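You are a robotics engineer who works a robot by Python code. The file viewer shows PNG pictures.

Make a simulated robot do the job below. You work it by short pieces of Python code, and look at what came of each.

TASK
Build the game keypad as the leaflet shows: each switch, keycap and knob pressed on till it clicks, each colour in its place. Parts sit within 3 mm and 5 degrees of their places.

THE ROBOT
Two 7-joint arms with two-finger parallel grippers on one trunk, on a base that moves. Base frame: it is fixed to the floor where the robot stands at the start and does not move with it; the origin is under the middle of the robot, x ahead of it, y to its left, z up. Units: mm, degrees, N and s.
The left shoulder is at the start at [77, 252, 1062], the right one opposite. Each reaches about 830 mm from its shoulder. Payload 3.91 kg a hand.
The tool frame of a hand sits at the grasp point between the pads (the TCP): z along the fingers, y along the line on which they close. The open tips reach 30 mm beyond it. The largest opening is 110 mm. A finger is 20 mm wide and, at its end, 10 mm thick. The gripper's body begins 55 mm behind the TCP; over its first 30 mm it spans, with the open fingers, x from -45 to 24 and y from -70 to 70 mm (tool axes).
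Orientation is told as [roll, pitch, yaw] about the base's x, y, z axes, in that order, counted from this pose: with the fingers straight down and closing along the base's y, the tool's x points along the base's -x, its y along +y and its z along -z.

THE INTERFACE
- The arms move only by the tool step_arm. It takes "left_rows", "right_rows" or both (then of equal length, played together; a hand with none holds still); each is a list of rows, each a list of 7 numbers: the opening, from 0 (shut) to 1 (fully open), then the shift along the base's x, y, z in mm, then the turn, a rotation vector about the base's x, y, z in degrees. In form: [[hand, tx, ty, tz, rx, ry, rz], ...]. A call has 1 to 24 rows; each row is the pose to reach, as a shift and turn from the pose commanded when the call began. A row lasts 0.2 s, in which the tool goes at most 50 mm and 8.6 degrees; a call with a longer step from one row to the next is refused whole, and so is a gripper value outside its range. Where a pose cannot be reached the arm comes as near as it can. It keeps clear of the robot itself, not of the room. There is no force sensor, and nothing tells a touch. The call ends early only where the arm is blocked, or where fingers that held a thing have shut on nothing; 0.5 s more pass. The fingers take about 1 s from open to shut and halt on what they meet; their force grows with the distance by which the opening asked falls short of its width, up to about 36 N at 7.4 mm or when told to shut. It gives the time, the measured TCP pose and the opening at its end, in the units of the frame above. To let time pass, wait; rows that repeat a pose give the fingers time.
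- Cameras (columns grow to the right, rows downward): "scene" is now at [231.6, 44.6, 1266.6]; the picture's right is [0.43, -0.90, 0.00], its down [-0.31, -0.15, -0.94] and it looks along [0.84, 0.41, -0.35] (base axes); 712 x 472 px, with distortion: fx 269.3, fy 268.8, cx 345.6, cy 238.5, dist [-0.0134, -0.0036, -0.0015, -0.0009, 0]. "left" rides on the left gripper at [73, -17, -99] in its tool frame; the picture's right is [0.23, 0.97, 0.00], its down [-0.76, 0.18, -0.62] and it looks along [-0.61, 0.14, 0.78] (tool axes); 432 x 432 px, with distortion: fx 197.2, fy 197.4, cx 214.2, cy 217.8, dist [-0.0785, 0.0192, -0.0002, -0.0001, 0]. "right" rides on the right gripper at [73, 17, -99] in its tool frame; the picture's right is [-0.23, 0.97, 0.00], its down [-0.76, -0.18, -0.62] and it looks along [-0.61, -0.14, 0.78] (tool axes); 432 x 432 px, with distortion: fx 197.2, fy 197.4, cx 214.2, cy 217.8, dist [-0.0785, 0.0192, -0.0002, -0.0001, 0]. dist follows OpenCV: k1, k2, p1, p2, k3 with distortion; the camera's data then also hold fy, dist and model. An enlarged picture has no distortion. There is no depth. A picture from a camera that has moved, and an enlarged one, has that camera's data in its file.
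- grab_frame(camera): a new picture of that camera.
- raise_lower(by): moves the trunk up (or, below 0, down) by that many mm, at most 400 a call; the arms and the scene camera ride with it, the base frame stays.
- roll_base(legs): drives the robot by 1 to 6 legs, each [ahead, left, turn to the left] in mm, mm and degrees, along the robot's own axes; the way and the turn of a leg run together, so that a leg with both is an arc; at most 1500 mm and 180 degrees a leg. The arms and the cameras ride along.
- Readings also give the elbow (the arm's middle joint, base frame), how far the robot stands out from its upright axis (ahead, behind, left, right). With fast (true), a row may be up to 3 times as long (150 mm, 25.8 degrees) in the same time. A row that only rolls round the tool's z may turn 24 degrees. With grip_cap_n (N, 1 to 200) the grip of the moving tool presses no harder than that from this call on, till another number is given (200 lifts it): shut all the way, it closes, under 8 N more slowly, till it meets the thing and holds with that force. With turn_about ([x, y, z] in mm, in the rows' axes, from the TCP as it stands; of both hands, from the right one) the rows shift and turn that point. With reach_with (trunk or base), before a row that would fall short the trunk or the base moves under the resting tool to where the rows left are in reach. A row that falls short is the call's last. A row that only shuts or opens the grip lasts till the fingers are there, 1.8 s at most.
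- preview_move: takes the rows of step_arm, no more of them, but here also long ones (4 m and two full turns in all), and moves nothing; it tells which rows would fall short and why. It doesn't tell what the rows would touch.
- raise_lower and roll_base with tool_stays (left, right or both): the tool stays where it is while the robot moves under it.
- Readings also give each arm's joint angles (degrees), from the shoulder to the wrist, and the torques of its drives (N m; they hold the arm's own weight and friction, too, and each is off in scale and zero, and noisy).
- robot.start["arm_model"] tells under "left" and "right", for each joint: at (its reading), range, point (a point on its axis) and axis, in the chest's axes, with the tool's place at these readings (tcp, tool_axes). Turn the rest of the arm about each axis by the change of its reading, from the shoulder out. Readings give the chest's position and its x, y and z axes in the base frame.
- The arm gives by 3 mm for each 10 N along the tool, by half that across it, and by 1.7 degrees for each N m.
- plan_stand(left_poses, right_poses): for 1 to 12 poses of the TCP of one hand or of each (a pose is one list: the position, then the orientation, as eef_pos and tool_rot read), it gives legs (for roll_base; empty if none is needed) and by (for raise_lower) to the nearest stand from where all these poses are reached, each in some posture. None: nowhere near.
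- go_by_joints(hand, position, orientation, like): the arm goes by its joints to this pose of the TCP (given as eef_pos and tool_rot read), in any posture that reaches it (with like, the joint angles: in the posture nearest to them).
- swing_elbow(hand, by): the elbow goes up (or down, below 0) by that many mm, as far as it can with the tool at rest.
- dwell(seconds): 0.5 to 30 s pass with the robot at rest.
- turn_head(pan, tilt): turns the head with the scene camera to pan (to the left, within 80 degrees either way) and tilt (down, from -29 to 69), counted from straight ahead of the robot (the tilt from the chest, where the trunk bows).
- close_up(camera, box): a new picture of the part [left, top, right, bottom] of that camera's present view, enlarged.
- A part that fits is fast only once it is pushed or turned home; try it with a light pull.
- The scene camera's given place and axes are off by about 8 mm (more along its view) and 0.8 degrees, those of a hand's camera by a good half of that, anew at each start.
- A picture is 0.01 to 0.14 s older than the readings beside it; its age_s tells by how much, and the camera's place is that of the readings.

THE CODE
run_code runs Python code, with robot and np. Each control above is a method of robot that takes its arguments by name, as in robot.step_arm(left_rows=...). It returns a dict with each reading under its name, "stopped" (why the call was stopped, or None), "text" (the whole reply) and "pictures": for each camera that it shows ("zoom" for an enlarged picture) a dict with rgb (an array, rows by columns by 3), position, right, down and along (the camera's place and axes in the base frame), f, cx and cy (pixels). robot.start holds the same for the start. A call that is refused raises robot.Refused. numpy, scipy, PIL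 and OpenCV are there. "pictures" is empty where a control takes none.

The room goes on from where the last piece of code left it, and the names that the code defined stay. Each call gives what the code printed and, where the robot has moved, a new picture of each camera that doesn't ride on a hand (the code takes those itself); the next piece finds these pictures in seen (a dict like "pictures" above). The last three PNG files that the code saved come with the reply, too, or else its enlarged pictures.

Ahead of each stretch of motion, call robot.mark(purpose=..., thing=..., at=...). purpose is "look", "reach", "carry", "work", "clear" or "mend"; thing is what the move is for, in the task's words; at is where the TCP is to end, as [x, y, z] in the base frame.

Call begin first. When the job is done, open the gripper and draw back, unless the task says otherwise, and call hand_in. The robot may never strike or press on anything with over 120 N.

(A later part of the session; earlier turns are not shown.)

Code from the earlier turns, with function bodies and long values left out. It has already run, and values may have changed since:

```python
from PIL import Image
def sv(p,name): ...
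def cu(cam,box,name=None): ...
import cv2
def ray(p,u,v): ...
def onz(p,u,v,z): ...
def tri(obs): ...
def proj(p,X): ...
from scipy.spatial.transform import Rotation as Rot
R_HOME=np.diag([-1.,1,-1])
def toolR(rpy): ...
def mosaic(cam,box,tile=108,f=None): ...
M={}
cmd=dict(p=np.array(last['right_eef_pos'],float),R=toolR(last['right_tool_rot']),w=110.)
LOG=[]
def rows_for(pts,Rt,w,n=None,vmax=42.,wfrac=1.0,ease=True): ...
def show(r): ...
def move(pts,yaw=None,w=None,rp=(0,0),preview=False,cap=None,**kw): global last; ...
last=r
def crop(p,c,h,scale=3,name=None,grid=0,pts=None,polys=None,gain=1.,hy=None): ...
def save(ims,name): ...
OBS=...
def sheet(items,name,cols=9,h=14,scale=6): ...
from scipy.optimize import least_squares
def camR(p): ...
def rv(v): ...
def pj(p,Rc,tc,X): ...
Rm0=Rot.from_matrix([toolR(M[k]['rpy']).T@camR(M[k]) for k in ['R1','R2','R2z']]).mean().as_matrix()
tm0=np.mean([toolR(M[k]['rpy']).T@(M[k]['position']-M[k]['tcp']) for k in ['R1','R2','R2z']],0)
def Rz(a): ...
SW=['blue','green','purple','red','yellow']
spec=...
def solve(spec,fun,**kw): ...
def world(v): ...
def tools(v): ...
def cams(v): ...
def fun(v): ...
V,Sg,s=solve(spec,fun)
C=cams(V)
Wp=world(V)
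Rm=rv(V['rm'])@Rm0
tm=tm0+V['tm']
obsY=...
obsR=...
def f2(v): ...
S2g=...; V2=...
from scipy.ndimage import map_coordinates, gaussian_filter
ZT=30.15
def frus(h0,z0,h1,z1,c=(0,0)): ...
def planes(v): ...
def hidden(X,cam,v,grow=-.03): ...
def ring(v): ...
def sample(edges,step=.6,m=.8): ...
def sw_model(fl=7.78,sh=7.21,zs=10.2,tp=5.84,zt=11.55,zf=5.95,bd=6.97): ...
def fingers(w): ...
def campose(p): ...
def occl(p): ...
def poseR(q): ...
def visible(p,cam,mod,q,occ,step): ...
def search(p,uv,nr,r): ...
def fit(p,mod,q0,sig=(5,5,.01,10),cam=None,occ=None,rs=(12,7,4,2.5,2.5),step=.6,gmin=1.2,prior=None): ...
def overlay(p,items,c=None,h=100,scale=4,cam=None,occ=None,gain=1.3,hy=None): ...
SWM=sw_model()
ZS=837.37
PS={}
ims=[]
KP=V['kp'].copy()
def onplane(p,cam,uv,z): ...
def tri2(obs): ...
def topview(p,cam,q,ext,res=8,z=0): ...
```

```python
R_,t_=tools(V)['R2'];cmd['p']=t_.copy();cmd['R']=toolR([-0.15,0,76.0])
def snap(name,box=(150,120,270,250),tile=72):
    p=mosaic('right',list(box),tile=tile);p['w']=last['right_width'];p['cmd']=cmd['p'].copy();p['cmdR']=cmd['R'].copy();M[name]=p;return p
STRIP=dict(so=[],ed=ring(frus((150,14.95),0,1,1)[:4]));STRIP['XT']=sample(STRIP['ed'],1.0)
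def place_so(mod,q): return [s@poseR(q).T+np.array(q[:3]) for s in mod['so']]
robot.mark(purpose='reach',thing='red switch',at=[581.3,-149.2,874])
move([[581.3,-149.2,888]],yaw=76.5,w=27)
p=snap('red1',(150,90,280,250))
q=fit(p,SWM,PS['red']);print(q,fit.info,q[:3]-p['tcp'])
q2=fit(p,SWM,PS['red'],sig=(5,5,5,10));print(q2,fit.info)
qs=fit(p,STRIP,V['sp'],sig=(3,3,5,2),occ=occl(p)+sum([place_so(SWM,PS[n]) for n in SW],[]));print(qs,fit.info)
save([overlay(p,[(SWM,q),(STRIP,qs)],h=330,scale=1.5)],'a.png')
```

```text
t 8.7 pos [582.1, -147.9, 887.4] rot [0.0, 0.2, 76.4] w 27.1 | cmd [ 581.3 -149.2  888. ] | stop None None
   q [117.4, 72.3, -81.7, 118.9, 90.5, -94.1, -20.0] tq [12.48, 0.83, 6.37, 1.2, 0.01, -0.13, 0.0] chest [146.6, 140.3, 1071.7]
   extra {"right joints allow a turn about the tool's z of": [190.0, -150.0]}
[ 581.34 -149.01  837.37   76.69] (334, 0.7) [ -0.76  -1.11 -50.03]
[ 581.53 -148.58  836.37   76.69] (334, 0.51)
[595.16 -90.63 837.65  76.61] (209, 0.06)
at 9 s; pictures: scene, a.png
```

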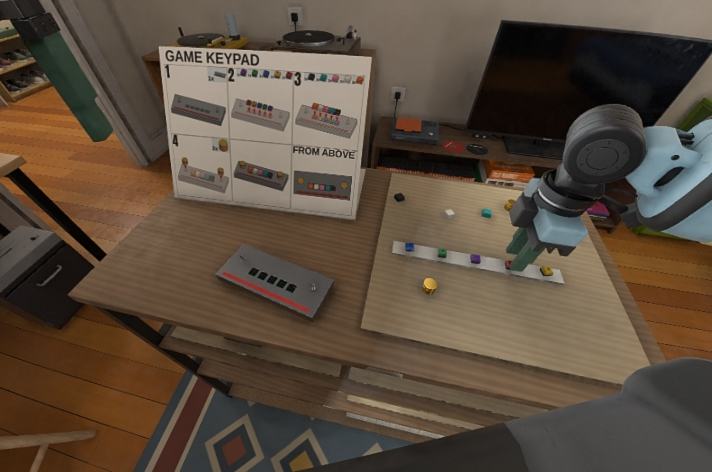

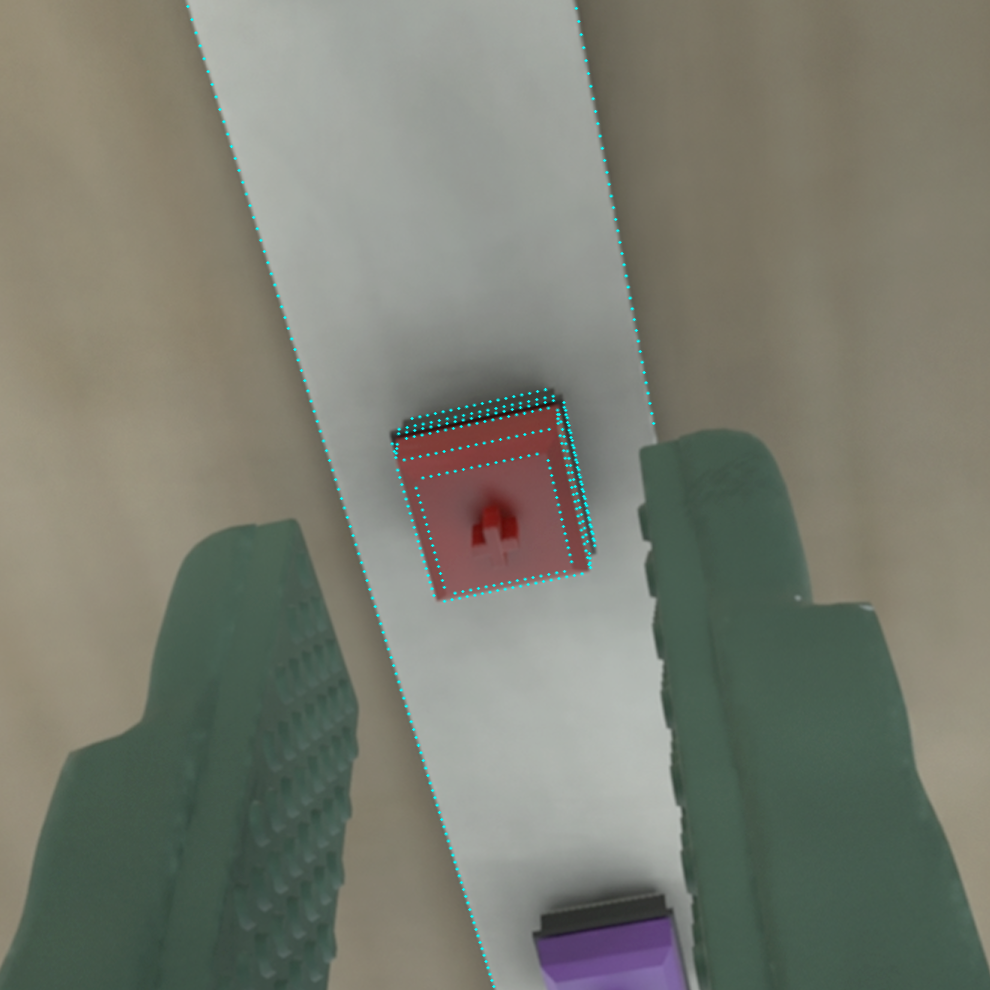

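```python
def tip(p): return p['tcp']+toolR(p['rpy'])@[0,0,ZT]
def grip(w,cap=None):
    global last
    k={} if cap is None else dict(grip_cap_n=cap)
    r=robot.step_arm(right_rows=[[w/110.,0,0,0,0,0,0]],**k);cmd['w']=w;last=r;LOG.append((dict(cmd),{k:v for k,v in r.items() if k!='pictures'}));show(r);return r
def intool(p,q):
    Rt=toolR(p['rpy']);d=R_HOME@Rt.T@(np.array(q[:3])-tip(p));e=Rot.from_matrix(R_HOME@Rt.T@poseR(q)).as_euler('xyz',degrees=True)
    return np.r_[d,e]   # ahead (away from camera), left, up, from the finger tips; roll,pitch,yaw
d=np.r_[q[:2],837.55+6.5]-tip(p);print(d)
move([cmd['p']+d],yaw=76.7,n=3)
p=snap('red2');q=fit(p,SWM,PS['red']);print(q,fit.info,intool(p,q))
qs=fit(p,STRIP,V['sp'],sig=(3,3,5,2),occ=occl(p)+sum([place_so(SWM,PS[n]) for n in SW],[]));print(qs,fit.info)
def scene_at(X,size=118):
    s=robot.grab_frame(camera='scene')['pictures']['scene'];u,v=proj(s,X)[0];h=size*472/712
    return cu('scene',[int(u-size/2),int(v-h/2),int(u+size/2),int(v+h/2)])
z=scene_at(q[:3])
save([overlay(p,[(SWM,q),(STRIP,qs)],h=200,scale=2),crop(z,(356,237),130,3,gain=1.3)],'a.png')
```

```text
[ -0.73  -1.01 -13.2 ]
t 9.7 pos [582.4, -149.2, 873.6] rot [0.0, 0.2, 76.4] w 27.1 | cmd [ 580.57 -150.21  874.8 ] | stop None None
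   q [119.4, 72.9, -86.0, 119.2, 89.8, -91.5, -20.3] tq [11.77, 0.42, 6.07, 0.71, 0.02, -0.16, -0.01] chest [146.9, 140.5, 1070.8]
   extra {"right joints allow a turn about the tool's z of": [190.0, -150.0]}
[ 582.39 -148.27  837.37   76.68] (336, 0.72) [ 1.02  0.22 -6.08 -0.   -0.2   0.28]
[595.99 -90.83 837.41  76.62] (133, 0.07)
at 10 s; pictures: scene, a.png
```

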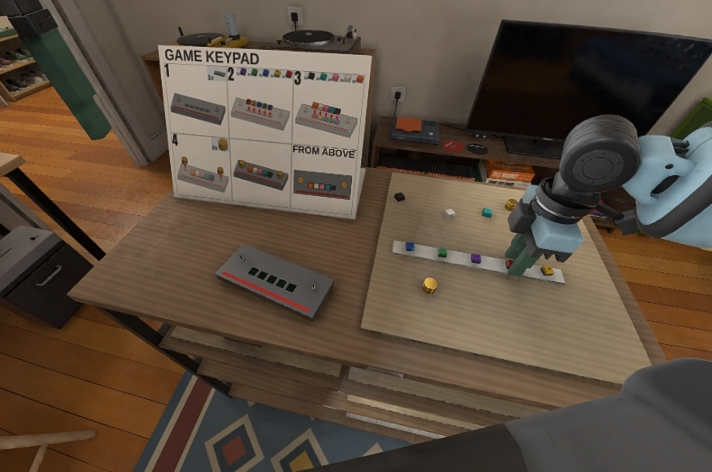

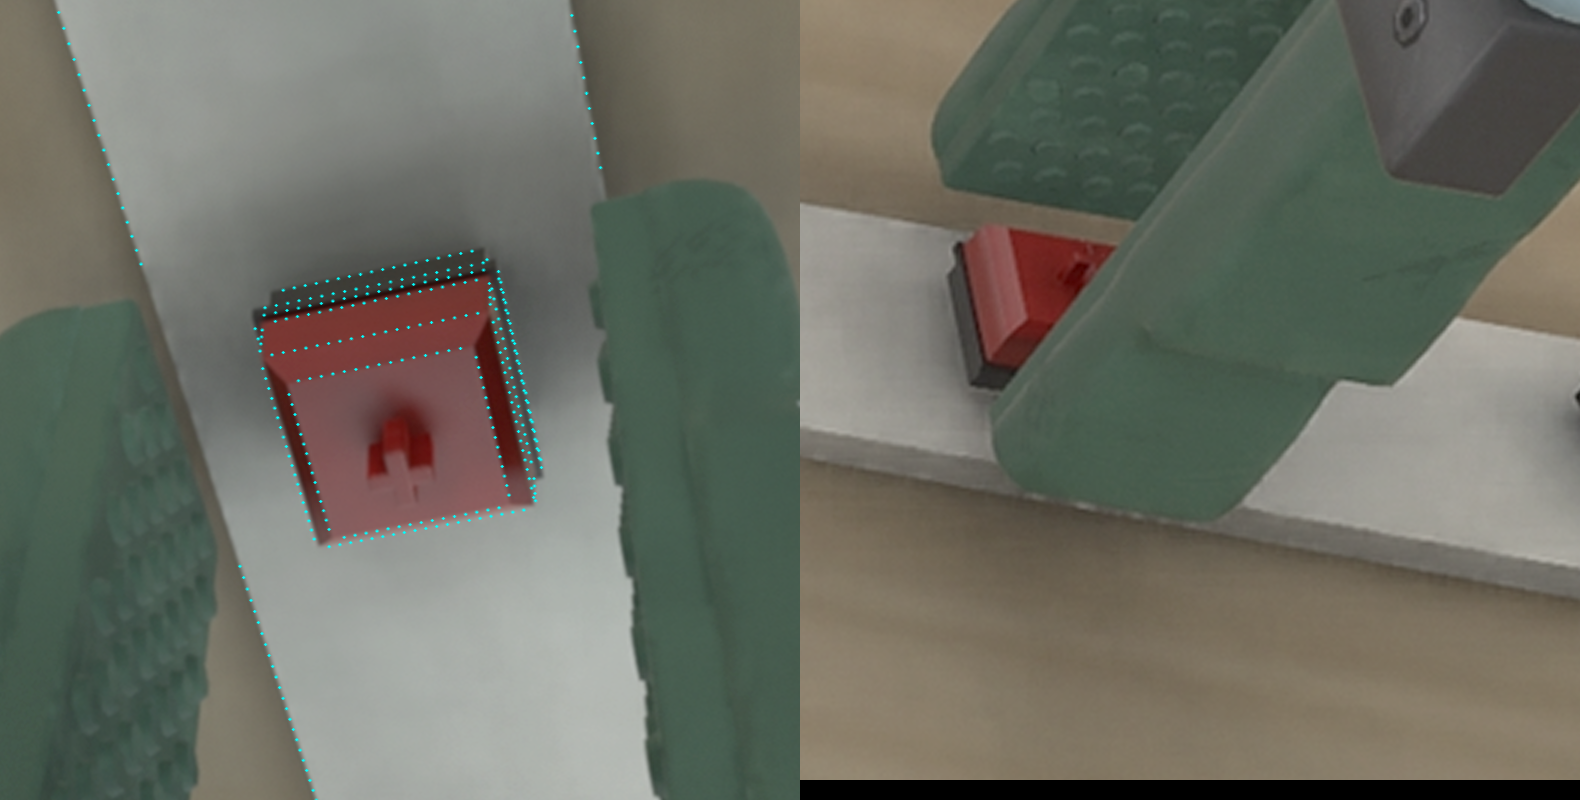

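```python
grip(0,cap=22)
p=snap('red3');q=fit(p,SWM,PS['red']);print(q,fit.info,intool(p,q))
qs=fit(p,STRIP,V['sp'],sig=(3,3,5,2),occ=occl(p)+sum([place_so(SWM,PS[n]) for n in SW],[]));print(qs,fit.info)
z=scene_at(q[:3])
save([overlay(p,[(SWM,q),(STRIP,qs)],h=130,scale=3),crop(z,(356,237),130,3,gain=1.3)],'a.png')
```

```text
t 10.6 pos [582.5, -149.3, 873.5] rot [0.1, 0.1, 76.8] w 13.5 | cmd [ 580.57 -150.21  874.8 ] | stop None None
   q [119.3, 72.9, -85.9, 119.2, 89.8, -91.5, -20.7] tq [12.04, 0.0, 6.17, 0.9, 0.08, -0.23, 0.03] chest [146.8, 140.5, 1070.8]
   extra {"right joints allow a turn about the tool's z of": [190.0, -150.0]}
[ 582.66 -148.25  837.37   76.31] (160, 0.59) [ 1.12  0.02 -5.98 -0.1  -0.1  -0.49]
[596.03 -90.84 837.2   76.61] (106, 0.06)
at 11 s; pictures: scene, a.png
```

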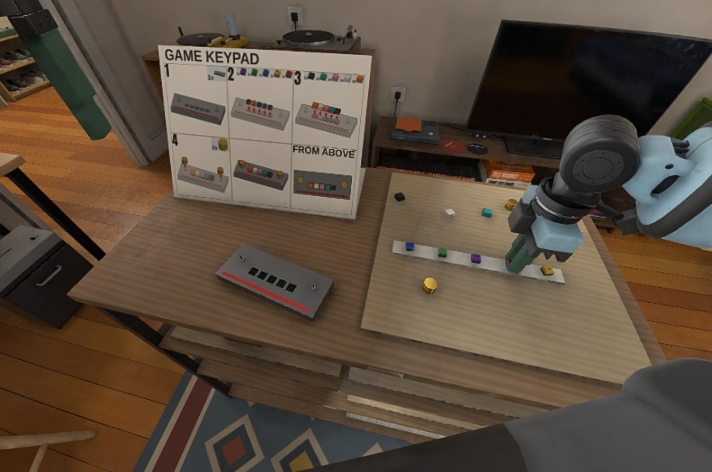

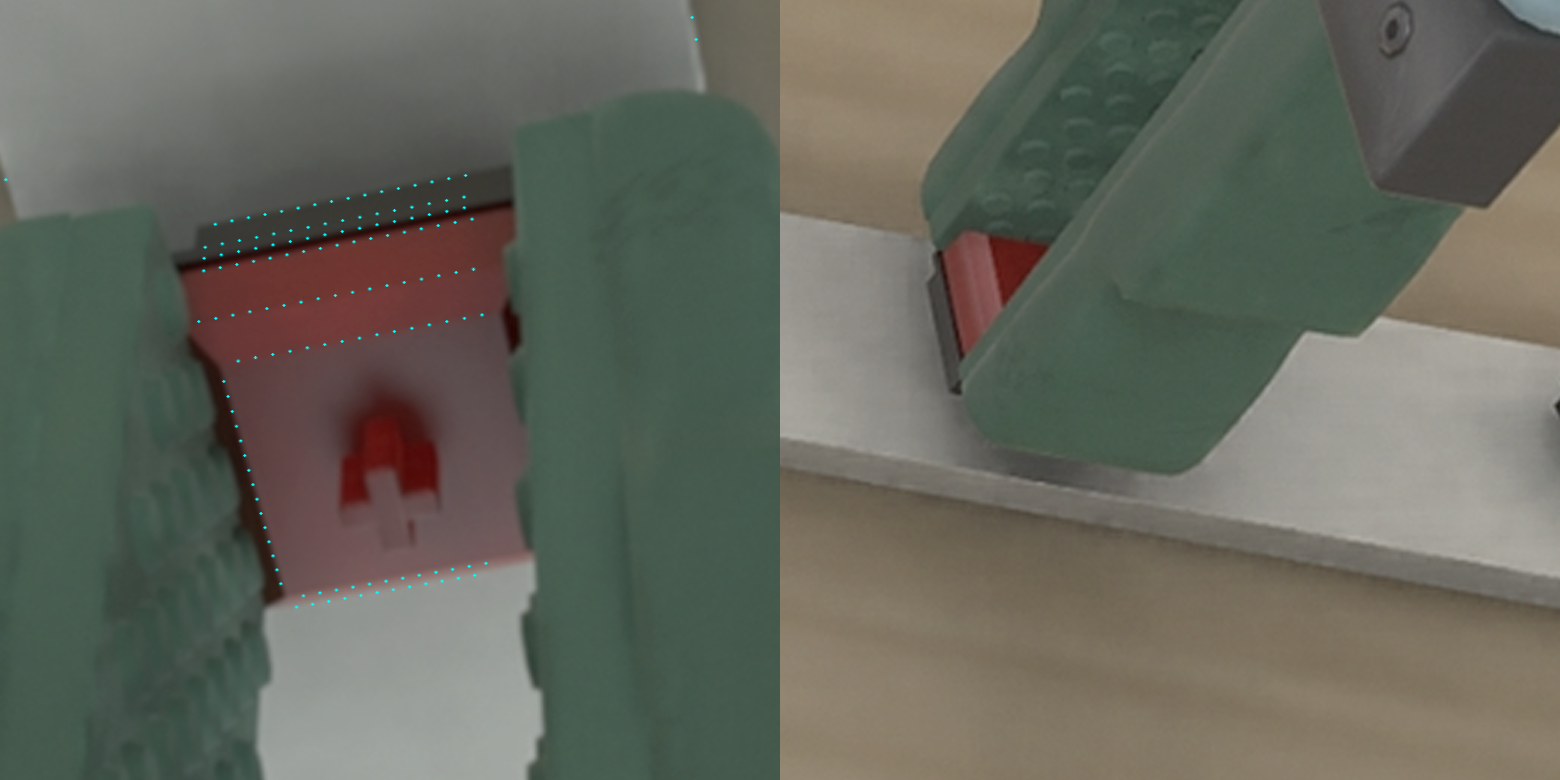

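```python
HOLE={n:np.r_[KP[:3]+Rz(KP[3])@[(2-i)*19.07,5.95,0],KP[3]] for i,n in enumerate(['red','yellow','blue','green','purple'])}
held=np.array([1.1,0,-6.05])
def tcp_for(X,yaw,held): return np.array(X[:3])-Rz(yaw)@held[:3]+[0,0,ZT]
T=tcp_for(HOLE['red'][:3]+[0,0,10],KP[3],held);print(T)
path=[cmd['p']+[0,0,55],T+[0,0,45],T]
rr=rows_for(path,toolR([0,0,KP[3]]),0,n=22)
lp=np.array(last['left_eef_pos']);lR=toolR(last['left_tool_rot'])
lT=np.array([420,465,1010.]);lRt=toolR([0,-48,-55]);print(lRt[:,2])
lv=Rot.from_matrix(lRt@lR.T).as_rotvec(degrees=True);print(np.linalg.norm(lv))
lr=[]
for i in range(1,23):
    u=(1-np.cos(np.pi*min(1,i/17)))/2;lr.append([1.0]+list(map(float,(lT-lp)*u))+list(map(float,lv*u)))
print(robot.preview_move(right_rows=rr)['text'])
print(robot.preview_move(right_rows=rr,left_rows=lr)['text'])
```

```text
[567.69 304.18 888.51]
[ 0.43 -0.61 -0.67]
79.14943439504087
every row is in reach
left hand would fall short: row 12, 14, 15, 16, 17, 18, 19, 20, 21, 22 (row 12: joint 7 at its end (1 is at the shoulder); short by 5.0 mm and 2.0 degrees; another posture of the arm reaches the last pose; with reach_with the robot looks for a place from which the rows are in reach)
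at 11 s; pictures: scene
```

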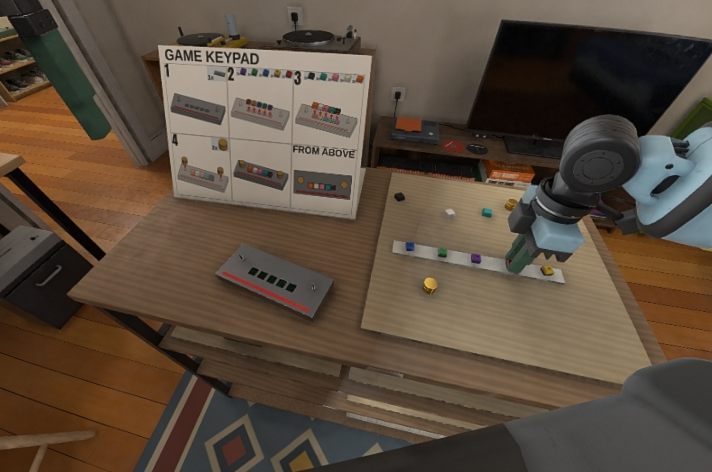

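```python
RmL=lR.T@camR(M['L1']);tmL=np.array([73,-17,-99.])
def lrows(lT,rpy,n=22,m=17):
    lv=Rot.from_matrix(toolR(rpy)@lR.T).as_rotvec(degrees=True)
    return [[1.0]+list(map(float,(np.array(lT)-lp)*u))+list(map(float,lv*u)) for u in [(1-np.cos(np.pi*min(1,i/m)))/2 for i in range(1,n+1)]]
for lT,rpy in [([400,440,980],[0,-25,-40]),([400,440,980],[0,-25,-50]),([400,450,980],[0,-20,-45]),([380,430,980],[0,-30,-35]),([410,460,980],[0,-20,-55]),([400,450,970],[10,-20,-45]),([400,450,970],[-15,-25,-35])]:
    R=toolR(rpy);c=np.array(lT)+R@tmL;d=(KP[:3]-c)@(R@RmL)
    print(lT,rpy,'cam',c,'px',d[:2]/d[2]*197+215,'dist',np.linalg.norm(d).round(),robot.preview_move(right_rows=rr,left_rows=lrows(lT,rpy))['text'][:170])
```

```text
[400, 440, 980] [0, -25, -40] cam [ 306.34  496.4  1038.87] px [181.95 198.29] dist 392.0 every row is in reach
[400, 440, 980] [0, -25, -50] cam [ 317.56  511.81 1038.87] px [202.2  202.62] dist 395.0 every row is in reach
[400, 450, 980] [0, -20, -45] cam [ 315.53  510.43 1048.06] px [186.07 213.58] dist 400.0 every row is in reach
[380, 430, 980] [0, -30, -35] cam [ 277.91  480.73 1029.24] px [183.7  188.09] dist 398.0 left hand would fall short: row 13, 14, 15, 16, 17, 18, 19, 20, 21, 22 (row 13: joint 4 at its end (1 is at the shoulder); short by 9.0 mm and 2.0 degrees; the last pose 
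[410, 460, 980] [0, -20, -55] cam [ 337.31  534.18 1048.06] px [199.68 216.51] dist 402.0 left hand would fall short: row 14, 15, 16, 17, 18, 19, 20, 21, 22 (row 14: joint 7 at its end (1 is at the shoulder); short by 8.0 mm and 3.0 degrees; another posture of
[400, 450, 970] [10, -20, -45] cam [ 304.64  497.38 1033.87] px [166.97 216.65] dist 391.0 left hand would fall short: row 15, 16, 17, 18, 19, 20, 21, 22 (row 15: joint 4 at its end (1 is at the shoulder); short by 10.0 mm and 2.0 degrees; the last pose is in r
[400, 450, 970] [-15, -25, -35] cam [ 316.45  519.73 1029.8 ] px [196.15 203.69] dist 396.0 every row is in reach
at 11 s; pictures: scene
```

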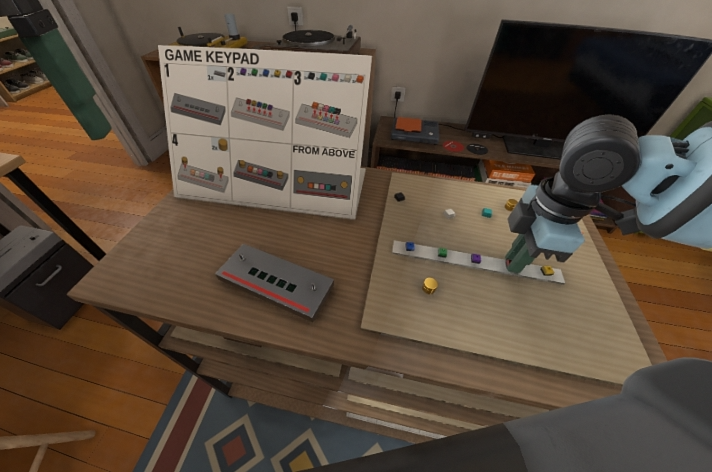

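```python
for lT,rpy in [([470,485,970],[-15,-25,-45]),([470,485,970],[-20,-25,-50]),([470,485,970],[0,-25,-50]),([455,470,965],[-10,-25,-45]),([490,490,965],[-25,-20,-45])]:
    R=toolR(rpy);c=np.array(lT)+R@tmL;d=(KP[:3]-c)@(R@RmL)
    print(lT,rpy,'cam',c,'px',d[:2]/d[2]*197+215,'dist',np.linalg.norm(d).round(),[np.array(lT)+R@[0,s*65,30] for s in(1,-1)],robot.preview_move(right_rows=rr,left_rows=lrows(lT,rpy))['text'][:120])
```

```text
[470, 485, 970] [-15, -25, -45] cam [ 399.83  568.18 1029.8 ] px [180.38 193.31] dist 387.0 [array([522.59, 510.22, 928.49]), array([423.75, 431.48, 958.98])] left hand would fall short: row 14, 15, 16, 17, 18, 19, 20, 21, 22 (row 14: joint 6, 7 at its end (1 is at the shoulder)
[470, 485, 970] [-20, -25, -50] cam [ 414.32  579.18 1028.73] px [199.46 200.26] dist 390.0 [array([522.63, 501.34, 924.3 ]), array([416.97, 437.21, 964.6 ])] left hand would fall short: row 13, 14, 15, 16, 17, 18, 19, 20, 21, 22 (row 13: joint 6, 7 at its end (1 is at the shoul
[470, 485, 970] [0, -25, -50] cam [ 387.56  556.81 1028.87] px [158.87 196.21] dist 384.0 [array([527.94, 517.07, 942.81]), array([428.36, 433.51, 942.81])] left hand would fall short: row 13, 14, 15, 16, 17, 18, 19, 20, 21, 22 (row 13: joint 7 at its end (1 is at the shoulder
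[455, 470, 965] [-10, -25, -45] cam [ 378.52  547.12 1025.19] px [179.78 197.76] dist 379.0 [array([508.78, 499.38, 927.99]), array([411.51, 415.6 , 948.45])] left hand would fall short: row 14, 15, 16, 17, 18, 19, 20, 21, 22 (row 14: joint 7 at its end (1 is at the shoulder); s
[490, 490, 965] [-25, -20, -45] cam [ 436.75  580.63 1031.1 ] px [186.52 201.3 ] dist 385.0 [array([535.91, 509.47, 913.64]), array([439.31, 439.45, 965.26])] left hand would fall short: row 13, 14, 15, 16, 17, 18, 19, 20, 21, 22 (row 13: joint 6, 7 at its end (1 is at the shoul
at 11 s; pictures: scene
```

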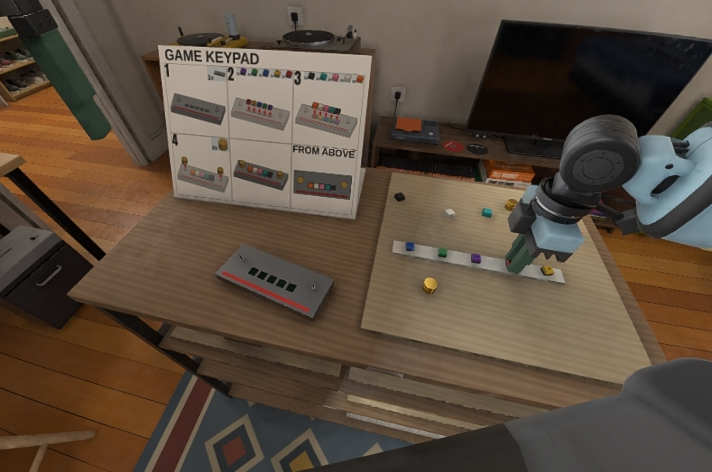

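```python
lr=lrows([402,438,968],[0,-25,-43])
pv=robot.preview_move(right_rows=rr,left_rows=lr)['text'];print(pv)
assert pv.startswith('every')
robot.mark(purpose='carry',thing='red switch',at=list(map(float,T-[0,0,15])))
r=robot.step_arm(right_rows=rr,left_rows=lr);cmd.update(p=T.copy(),R=toolR([0,0,KP[3]]));last=r;show(r);print(r['left_eef_pos'],r['left_tool_rot'])
p=snap('red4',(110,50,320,260),tile=72);sv(p,'a.png')
def left_at(X,size=72):
    s=robot.grab_frame(camera='left')['pictures']['left'];u,v=proj(s,X)[0];left_at.full=s
    return cu('left',[int(u-size/2),int(v-size/2),int(u+size/2),int(v+size/2)])
zl=left_at(HOLE['yellow'][:3]);zs=scene_at(HOLE['yellow'][:3])
save([left_at.full['rgb'],zl['rgb'],zs['rgb']],'b.png')
```

```text
every row is in reach
t 12.3 pos [581.0, -108.6, 920.8] rot [0.4, 0.1, 75.2] w 0.1 | cmd [567.69 304.18 888.51] | stop stopped in row 6 (right hand): the held thing left the tool; the commanded pose is now the measured one None
   q [123.2, 66.3, -82.0, 119.1, 94.9, -97.8, -12.1] tq [12.8, -0.45, 6.19, 0.4, 0.1, -0.13, -0.02] chest [147.1, 140.4, 1072.9]
   extra {"left joints allow a turn about the tool's z of": [50.0, -300.0], "right joints allow a turn about the tool's z of": [180.0, -160.0], 'stopped in row 6 (right hand)': 'the held thing left the tool; the commanded pose is now the measured one'}
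[487.6, 421.5, 1104.5] [-1.9, -5.6, -1.9]
at 12 s; pictures: scene, a.png, b.png
```

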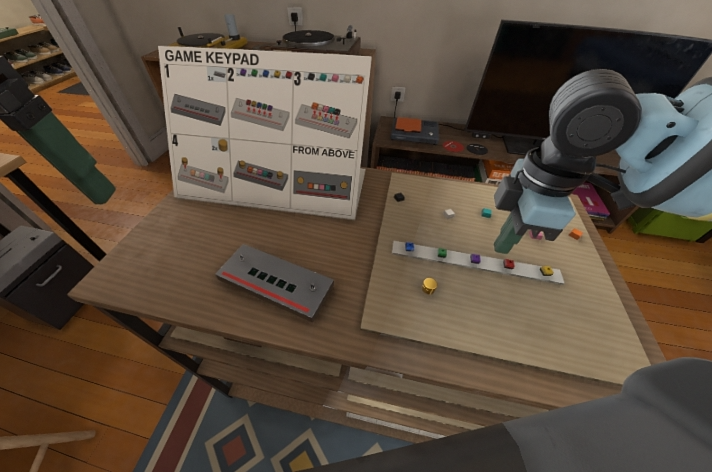

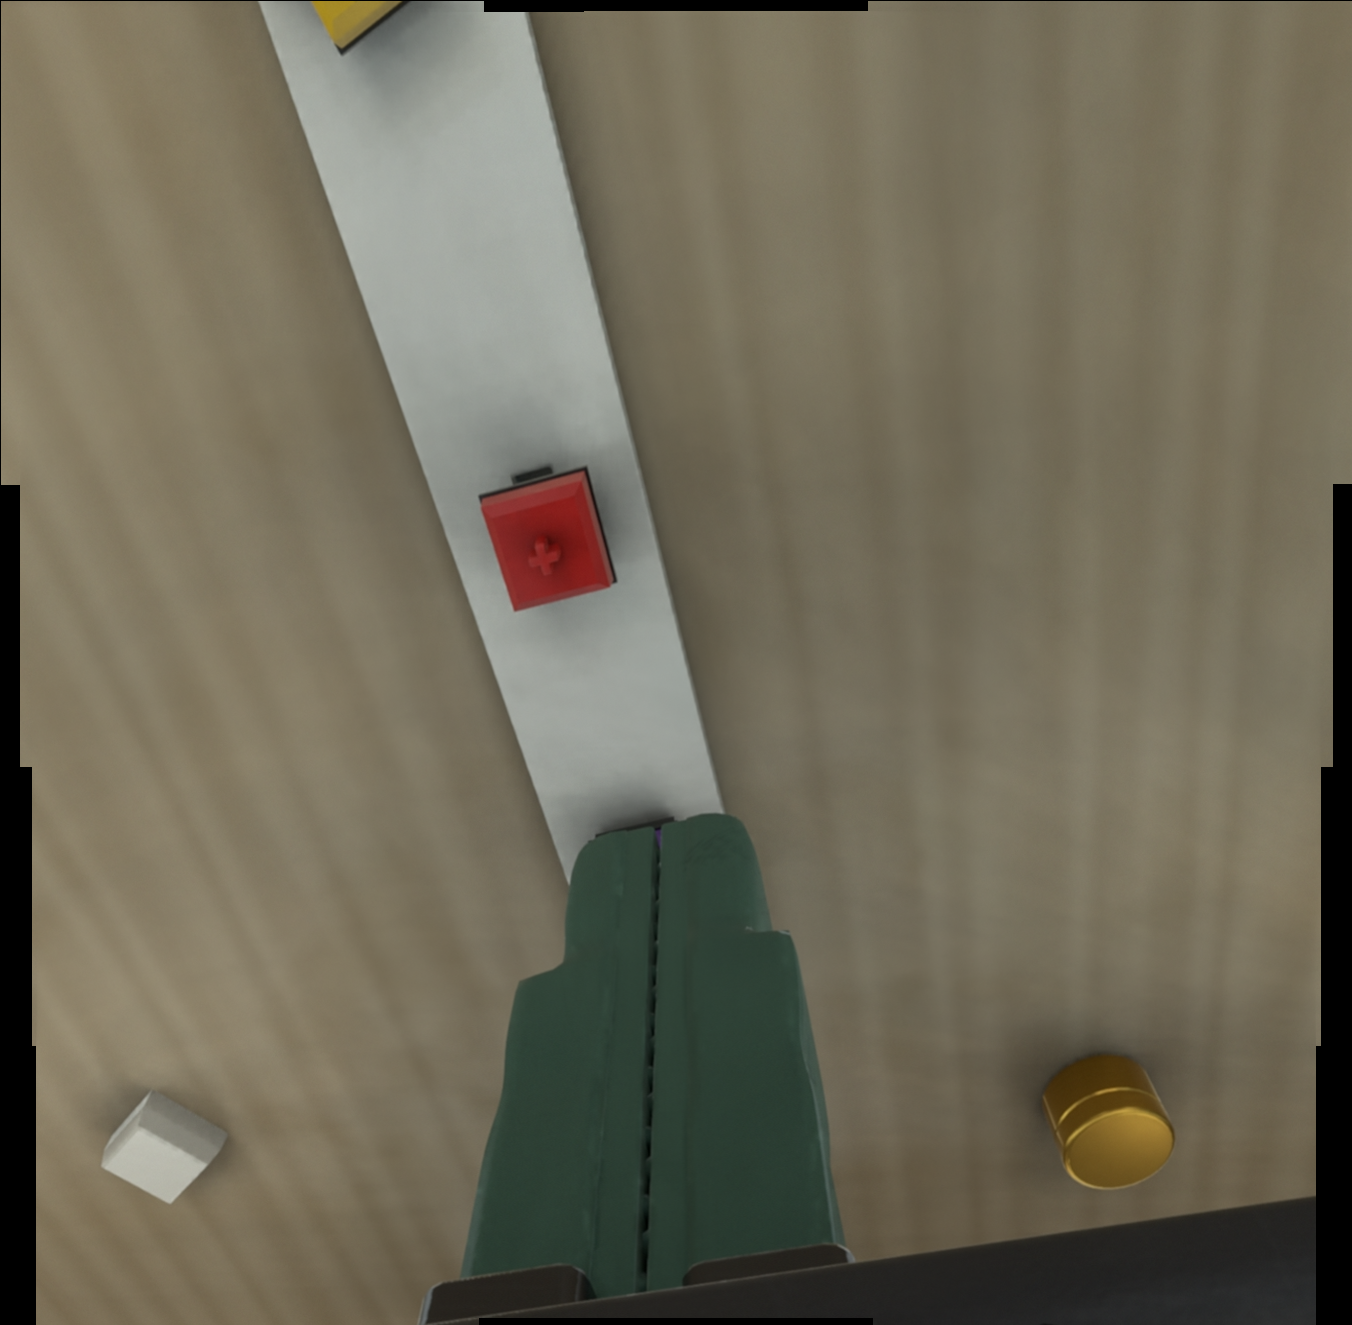

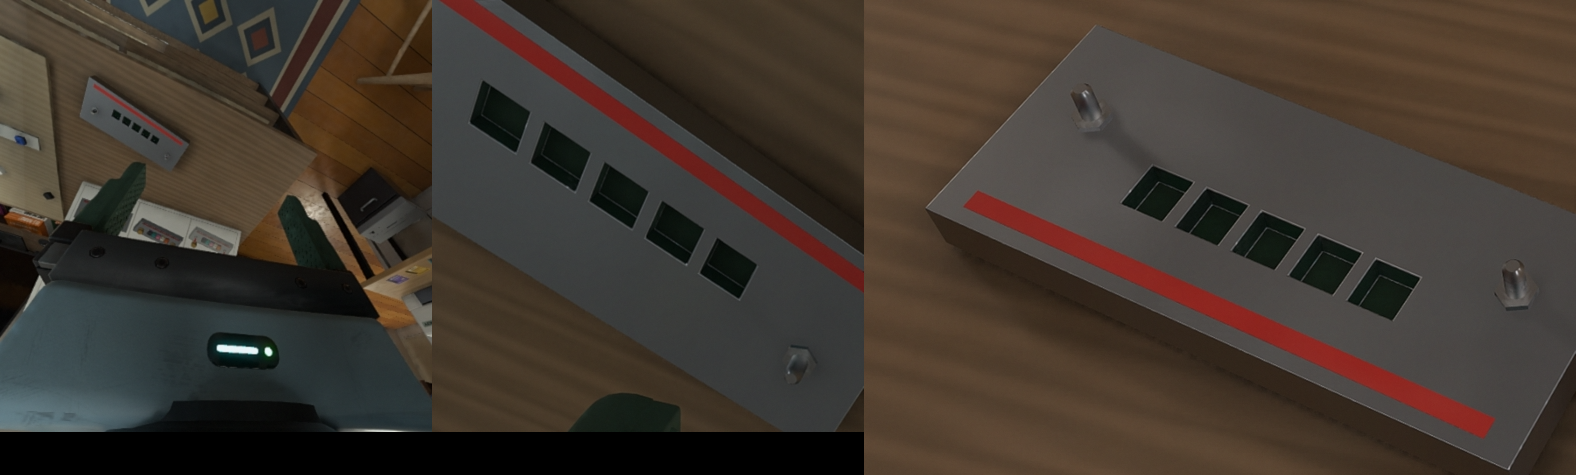

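```python
cmd.update(p=np.array(last['right_eef_pos']),R=toolR(last['right_tool_rot']))
q=fit(p,SWM,PS['red']+[0.5,3,0,0],rs=(20,12,7,4,2.5));print(q,fit.info)
q6=fit(p,SWM,np.r_[q,0,0],sig=(5,5,2,10,10,10));print(q6,fit.info)
zs=scene_at(q[:3])
save([crop(p,(548,540),100,4,gain=1.5),overlay(p,[(SWM,q)],h=100,scale=4)],'a.png')
save([crop(zs,(356,237),80,6,gain=1.5),crop(p,(660,900),120,4,gain=1.6)],'b.png')
```

```text
[ 582.7  -143.93  837.37   76.06] (313, 0.4)
[ 582.29 -144.31  838.07   76.13   -1.32    1.64] (313, 0.34)
at 12 s; pictures: a.png, b.png
```

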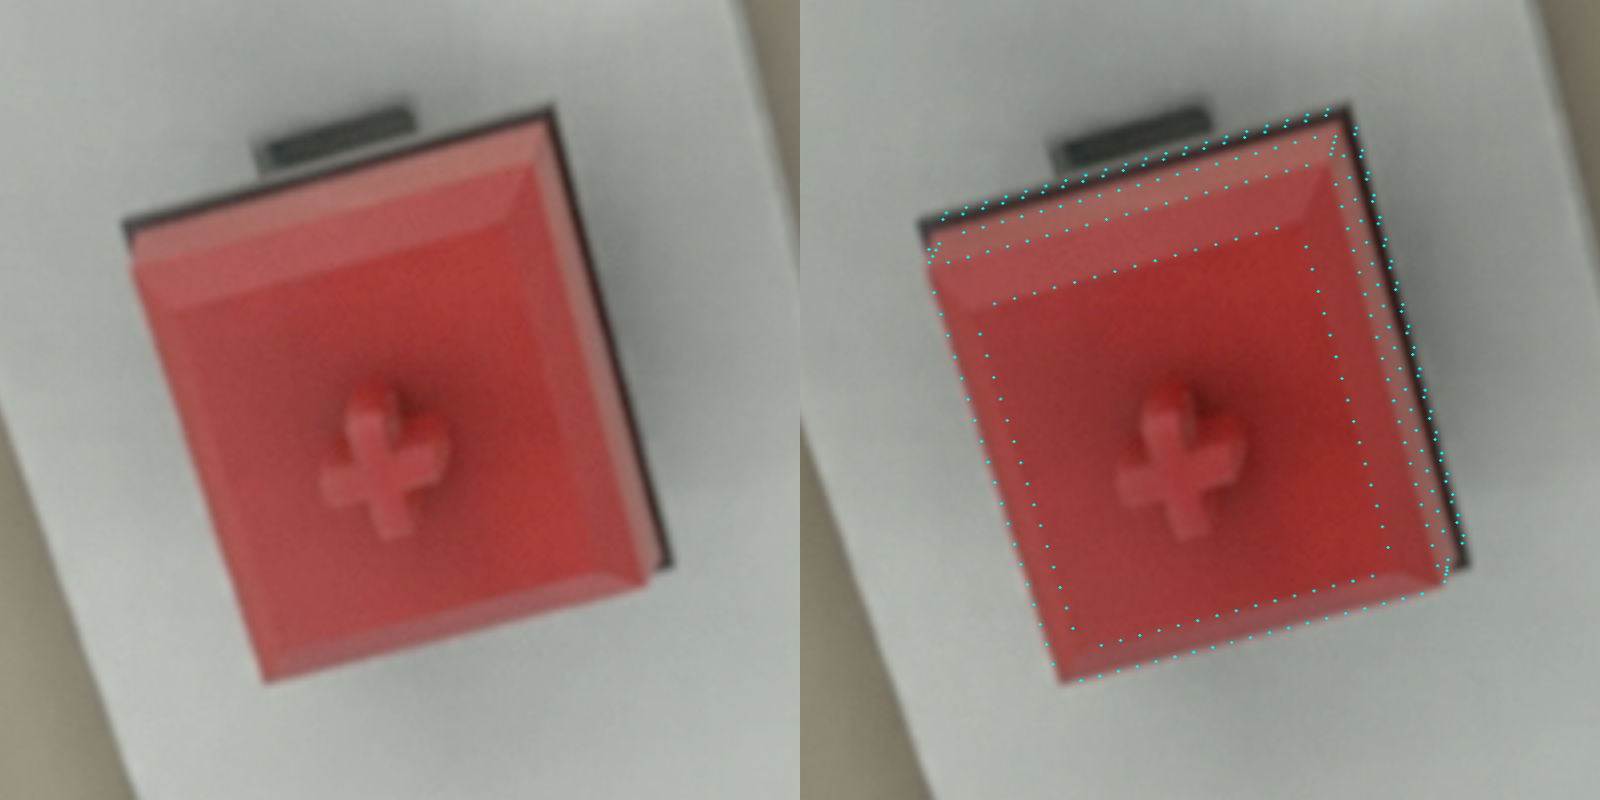

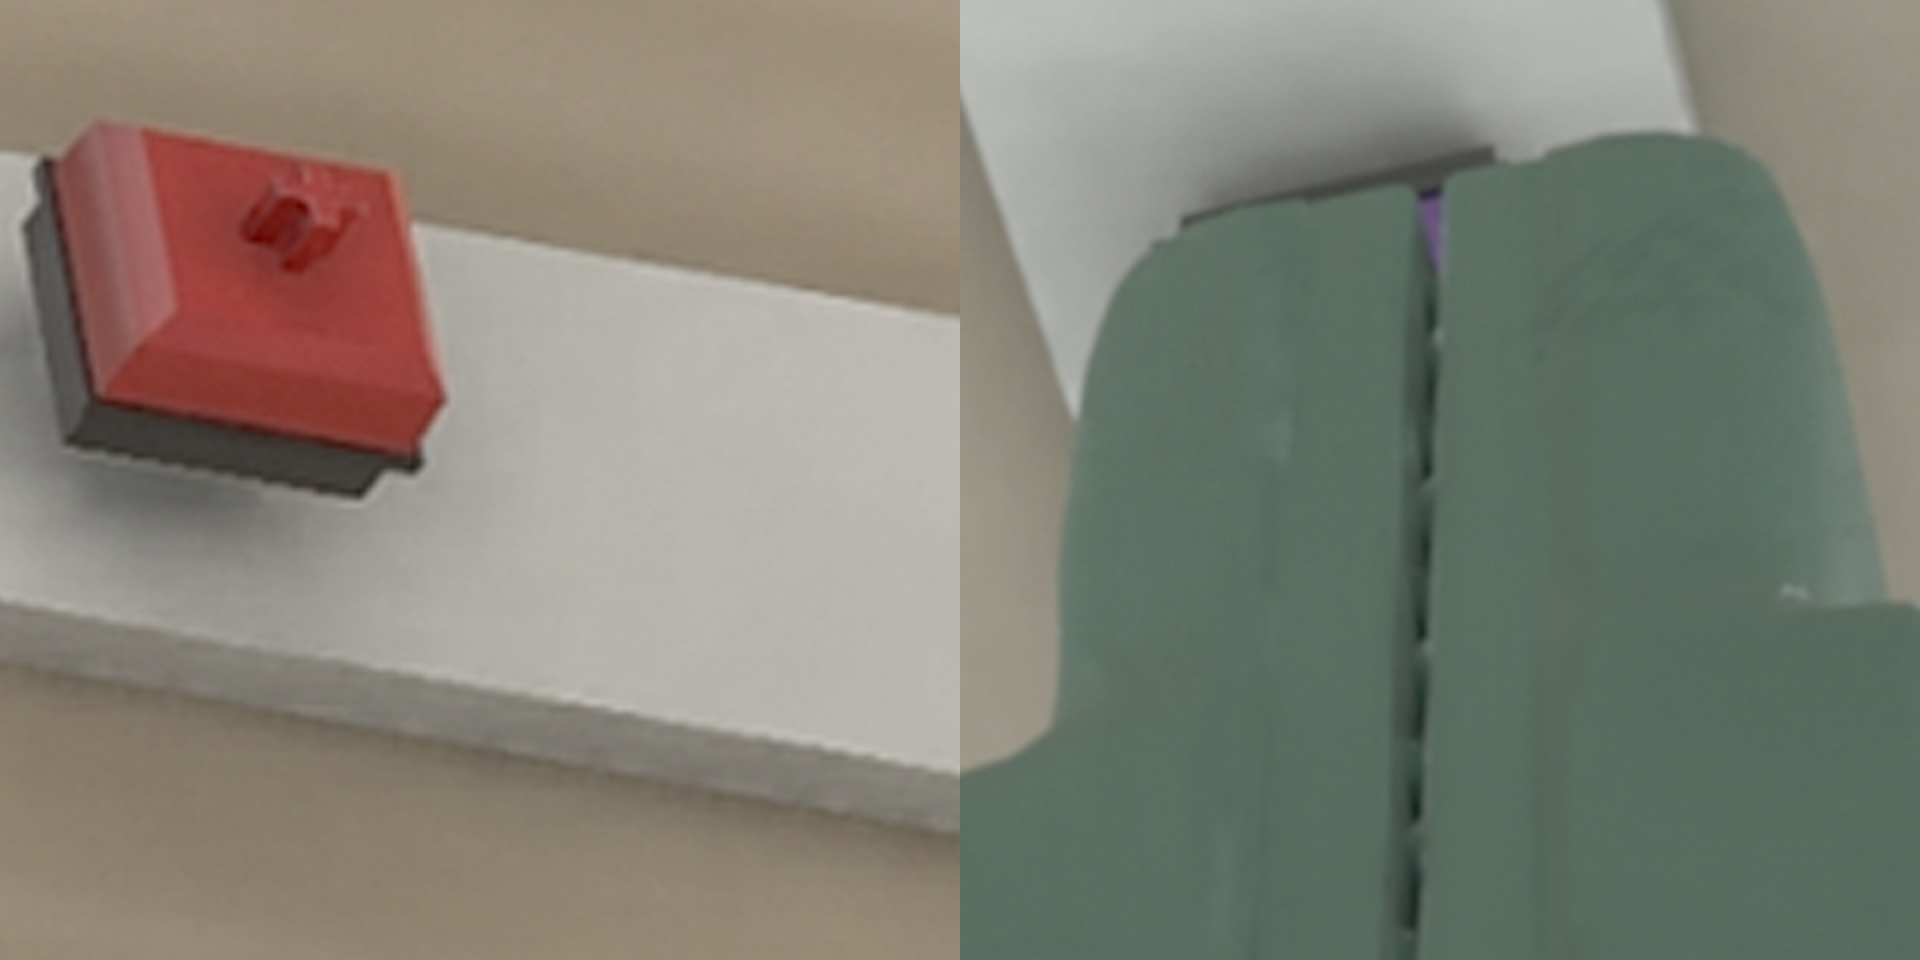

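```python
def tipview(k):
    p=M[k];cam=(Rm,tm)
    xs=np.arange(-22,22,1/20);ys=np.arange(14,2,-1/20);gy,gx=np.meshgrid(xs,ys)
    uv=pj(p,*cam,np.stack([gx.ravel(),gy.ravel(),np.full(gx.size,ZT)],1)).astype(np.float32)
    im=cv2.remap(p['rgb'],uv[:,0].reshape(gx.shape),uv[:,1].reshape(gx.shape),cv2.INTER_CUBIC);im=(255*(im/255.)**(1/1.5)).astype(np.uint8)
    for s in(1,-1):
        x=int((s*(p['w']/2+.76)+22)*20);cv2.line(im,(x,0),(x,75),(255,255,0),1)
    return im
Image.fromarray(np.vstack([tipview(k) for k in('red2','red3','red4')])).save('a.png')
print('rect',[Rz(-76.7)@(onplane(p,campose(p),uv,ZS)-PS['red'][:3]) for uv in[(511,476),(551,466),(552,473),(513,483)]])
# multi-view check of the housing's shape
def sw2(wb,sh):
    so=[frus(6.97,1.5,6.97,5),frus(7.78,5,7.78,5.95),frus(wb,5.95,sh,10.2),frus(sh,10.2,5.84,11.55),frus(2.1,11.55,2.1,15)]
    return dict(so=so,ed=ring(so[1][:4])+ring(so[1][4:])+ring(so[2][:4])+ring(so[2][4:])+ring(so[3][4:])+ring(so[0][:4])+[(so[2][i],so[2][i+4]) for i in range(4)])
z1=cu('right',[185,120,221,156]);z2=cu('right',[150,90,250,190])
save([z1['rgb'],z2['rgb'],(255*(zl['rgb']/255.)**.4).astype(np.uint8)],'b.png')
pp=M['red2'];c=pj(pp,*campose(pp),np.array([582.4,-148.3,845]))[0]
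save([crop(pp,c,90,6,gain=1.6)],'c.png')
```

```text
rect [array([-2.79, -3.99,  0.  ]), array([-2.61,  1.97,  0.  ]), array([-1.71,  1.83,  0.  ]), array([-1.85, -4.01,  0.  ])]
at 12 s; pictures: a.png, b.png, c.png
```

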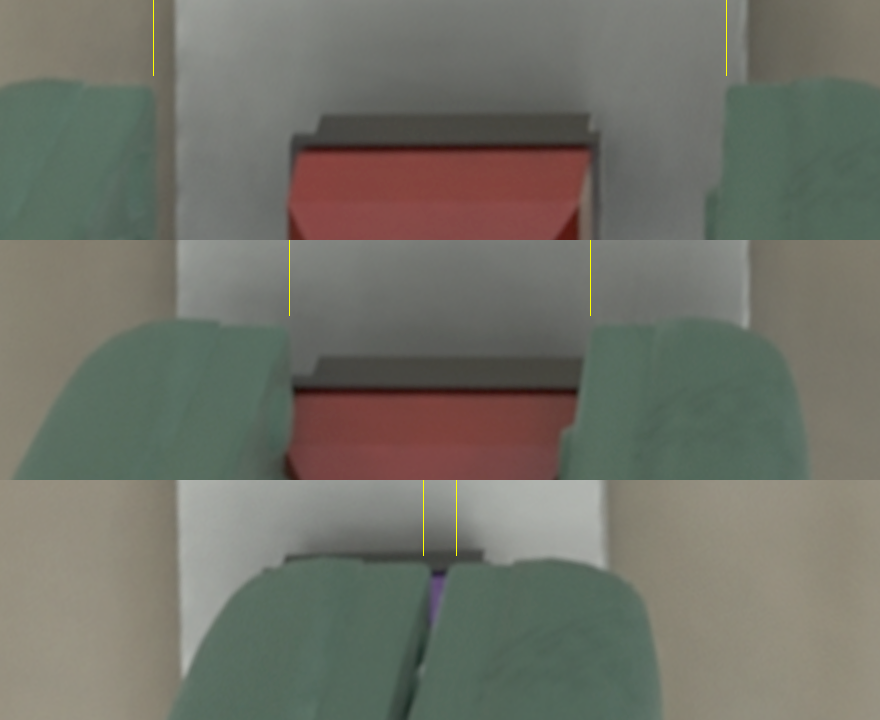

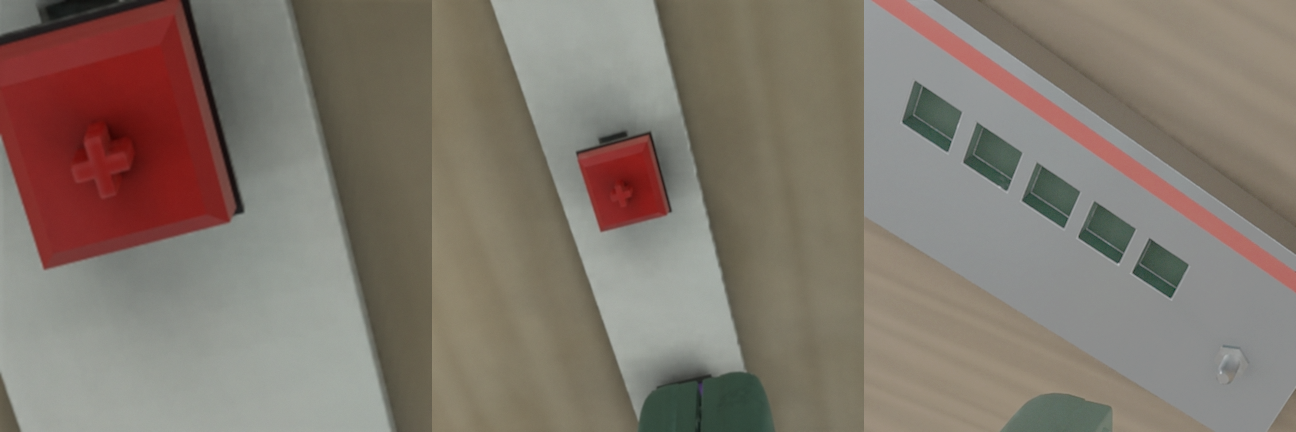

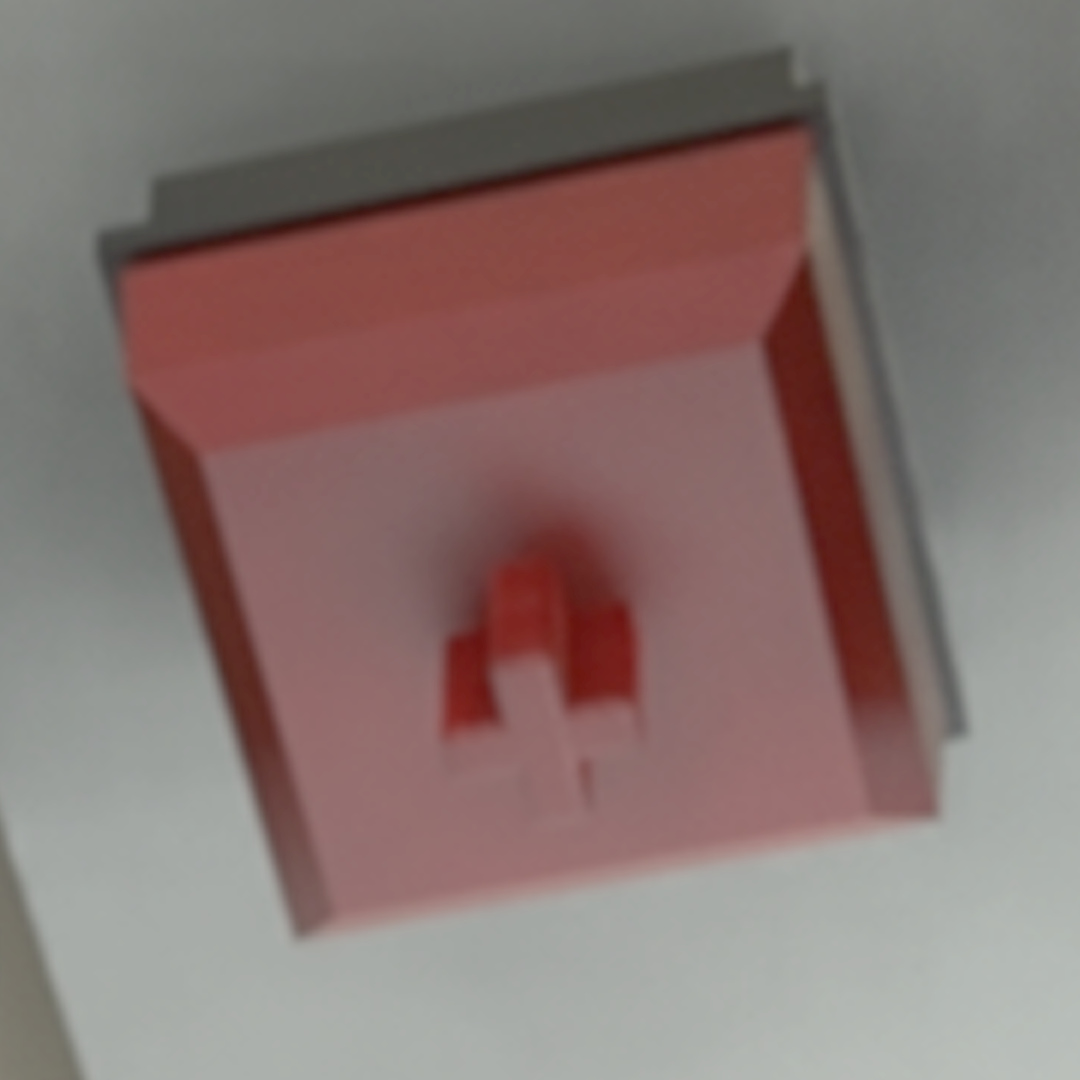

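```python
zz=[cu('right',[180,105,216,141]) for _ in range(6)]
av=np.mean([z['rgb'] for z in zz],0).astype(np.uint8);zq=dict(zz[0]);zq['rgb']=av
save([crop(zq,(216,200),130,4,gain=1.5)],'a.png')
M['S3']=mosaic('scene',[380,225,580,305],tile=118);s3=M['S3']
def scam(p): return (rv(V['rs'])@camR(p),p['position']+V['ts'])
# refine scene camera with the strip and the four untouched switches
def group(items,ref):
    so=[];ed=[];Ri=Rz(-ref[3])
    for mod,q in items:
        f=lambda X:(X@poseR(q).T+q[:3]-ref[:3])@Ri.T
        so+=[f(s) for s in mod['so']];ed+=[(f(a),f(b)) for a,b in mod['ed']]
    return dict(so=so,ed=ed)
def recam(cam,q,ref):
    A=Rz(ref[3])@poseR(q).T;return (A@cam[0],A@(cam[1]-q[:3])+ref[:3])
G=group([(STRIP,V['sp'])]+[(SWM,PS[n]) for n in SW if n!='red'],V['sp'])
qg=fit(s3,G,np.r_[V['sp'],0,0],sig=(3,3,3,.3,.2,.2),cam=scam(s3),occ=[],step=1);print(qg,fit.info)
c3=recam(scam(s3),qg,V['sp'])
print(fit(s3,SWM,q,cam=c3,occ=[]),fit.info);print(fit(s3,SWM,np.r_[q,0,0],sig=(5,5,.01,10,10,10),cam=c3,occ=[]),fit.info)
p=snap('red5',(130,0,260,200));
qg=fit(p,G,V['sp'],sig=(3,3,3,.3),step=1,occ=occl(p)+place_so(SWM,q));print(qg,fit.info);c4=recam(campose(p),qg,V['sp'])
print(fit(p,SWM,q,cam=c4),fit.info)
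print('rect',[Rz(-76.7)@(onplane(M['red4'],c4,uv,ZS)-PS['red'][:3]) for uv in[(511,476),(551,466),(552,473),(513,483)]])
print([ (n,Rz(-V['sp'][3])@(PS[n][:3]-V['sp'][:3])) for n in SW])
sv(s3,'b.png')
```

```text
[594.75 -90.54 837.47  76.61  -0.06  -0.03] (1452, 0.23)
[ 580.18 -146.06  837.37   76.58] (346, 1.26)
[ 584.28 -148.18  837.37   79.45  -15.95   -6.17] (349, 0.91)
[595.94 -89.82 838.68  76.57] (449, 0.41)
[ 581.35 -144.92  837.37   76.09] (313, 0.63)
rect [array([-3.98, -2.88,  0.  ]), array([-3.81,  3.03,  0.  ]), array([-2.92,  2.89,  0.  ]), array([-3.04, -2.91,  0.  ])]
[('blue', array([119.13,  -1.4 ,   0.  ])), ('green', array([59.96, -0.34,  0.  ])), ('purple', array([ 0.65, -0.36,  0.  ])), ('red', array([-60.15,  -0.16,   0.  ])), ('yellow', array([-121.05,   -0.81,    0.  ]))]
at 12 s; pictures: a.png, b.png
```

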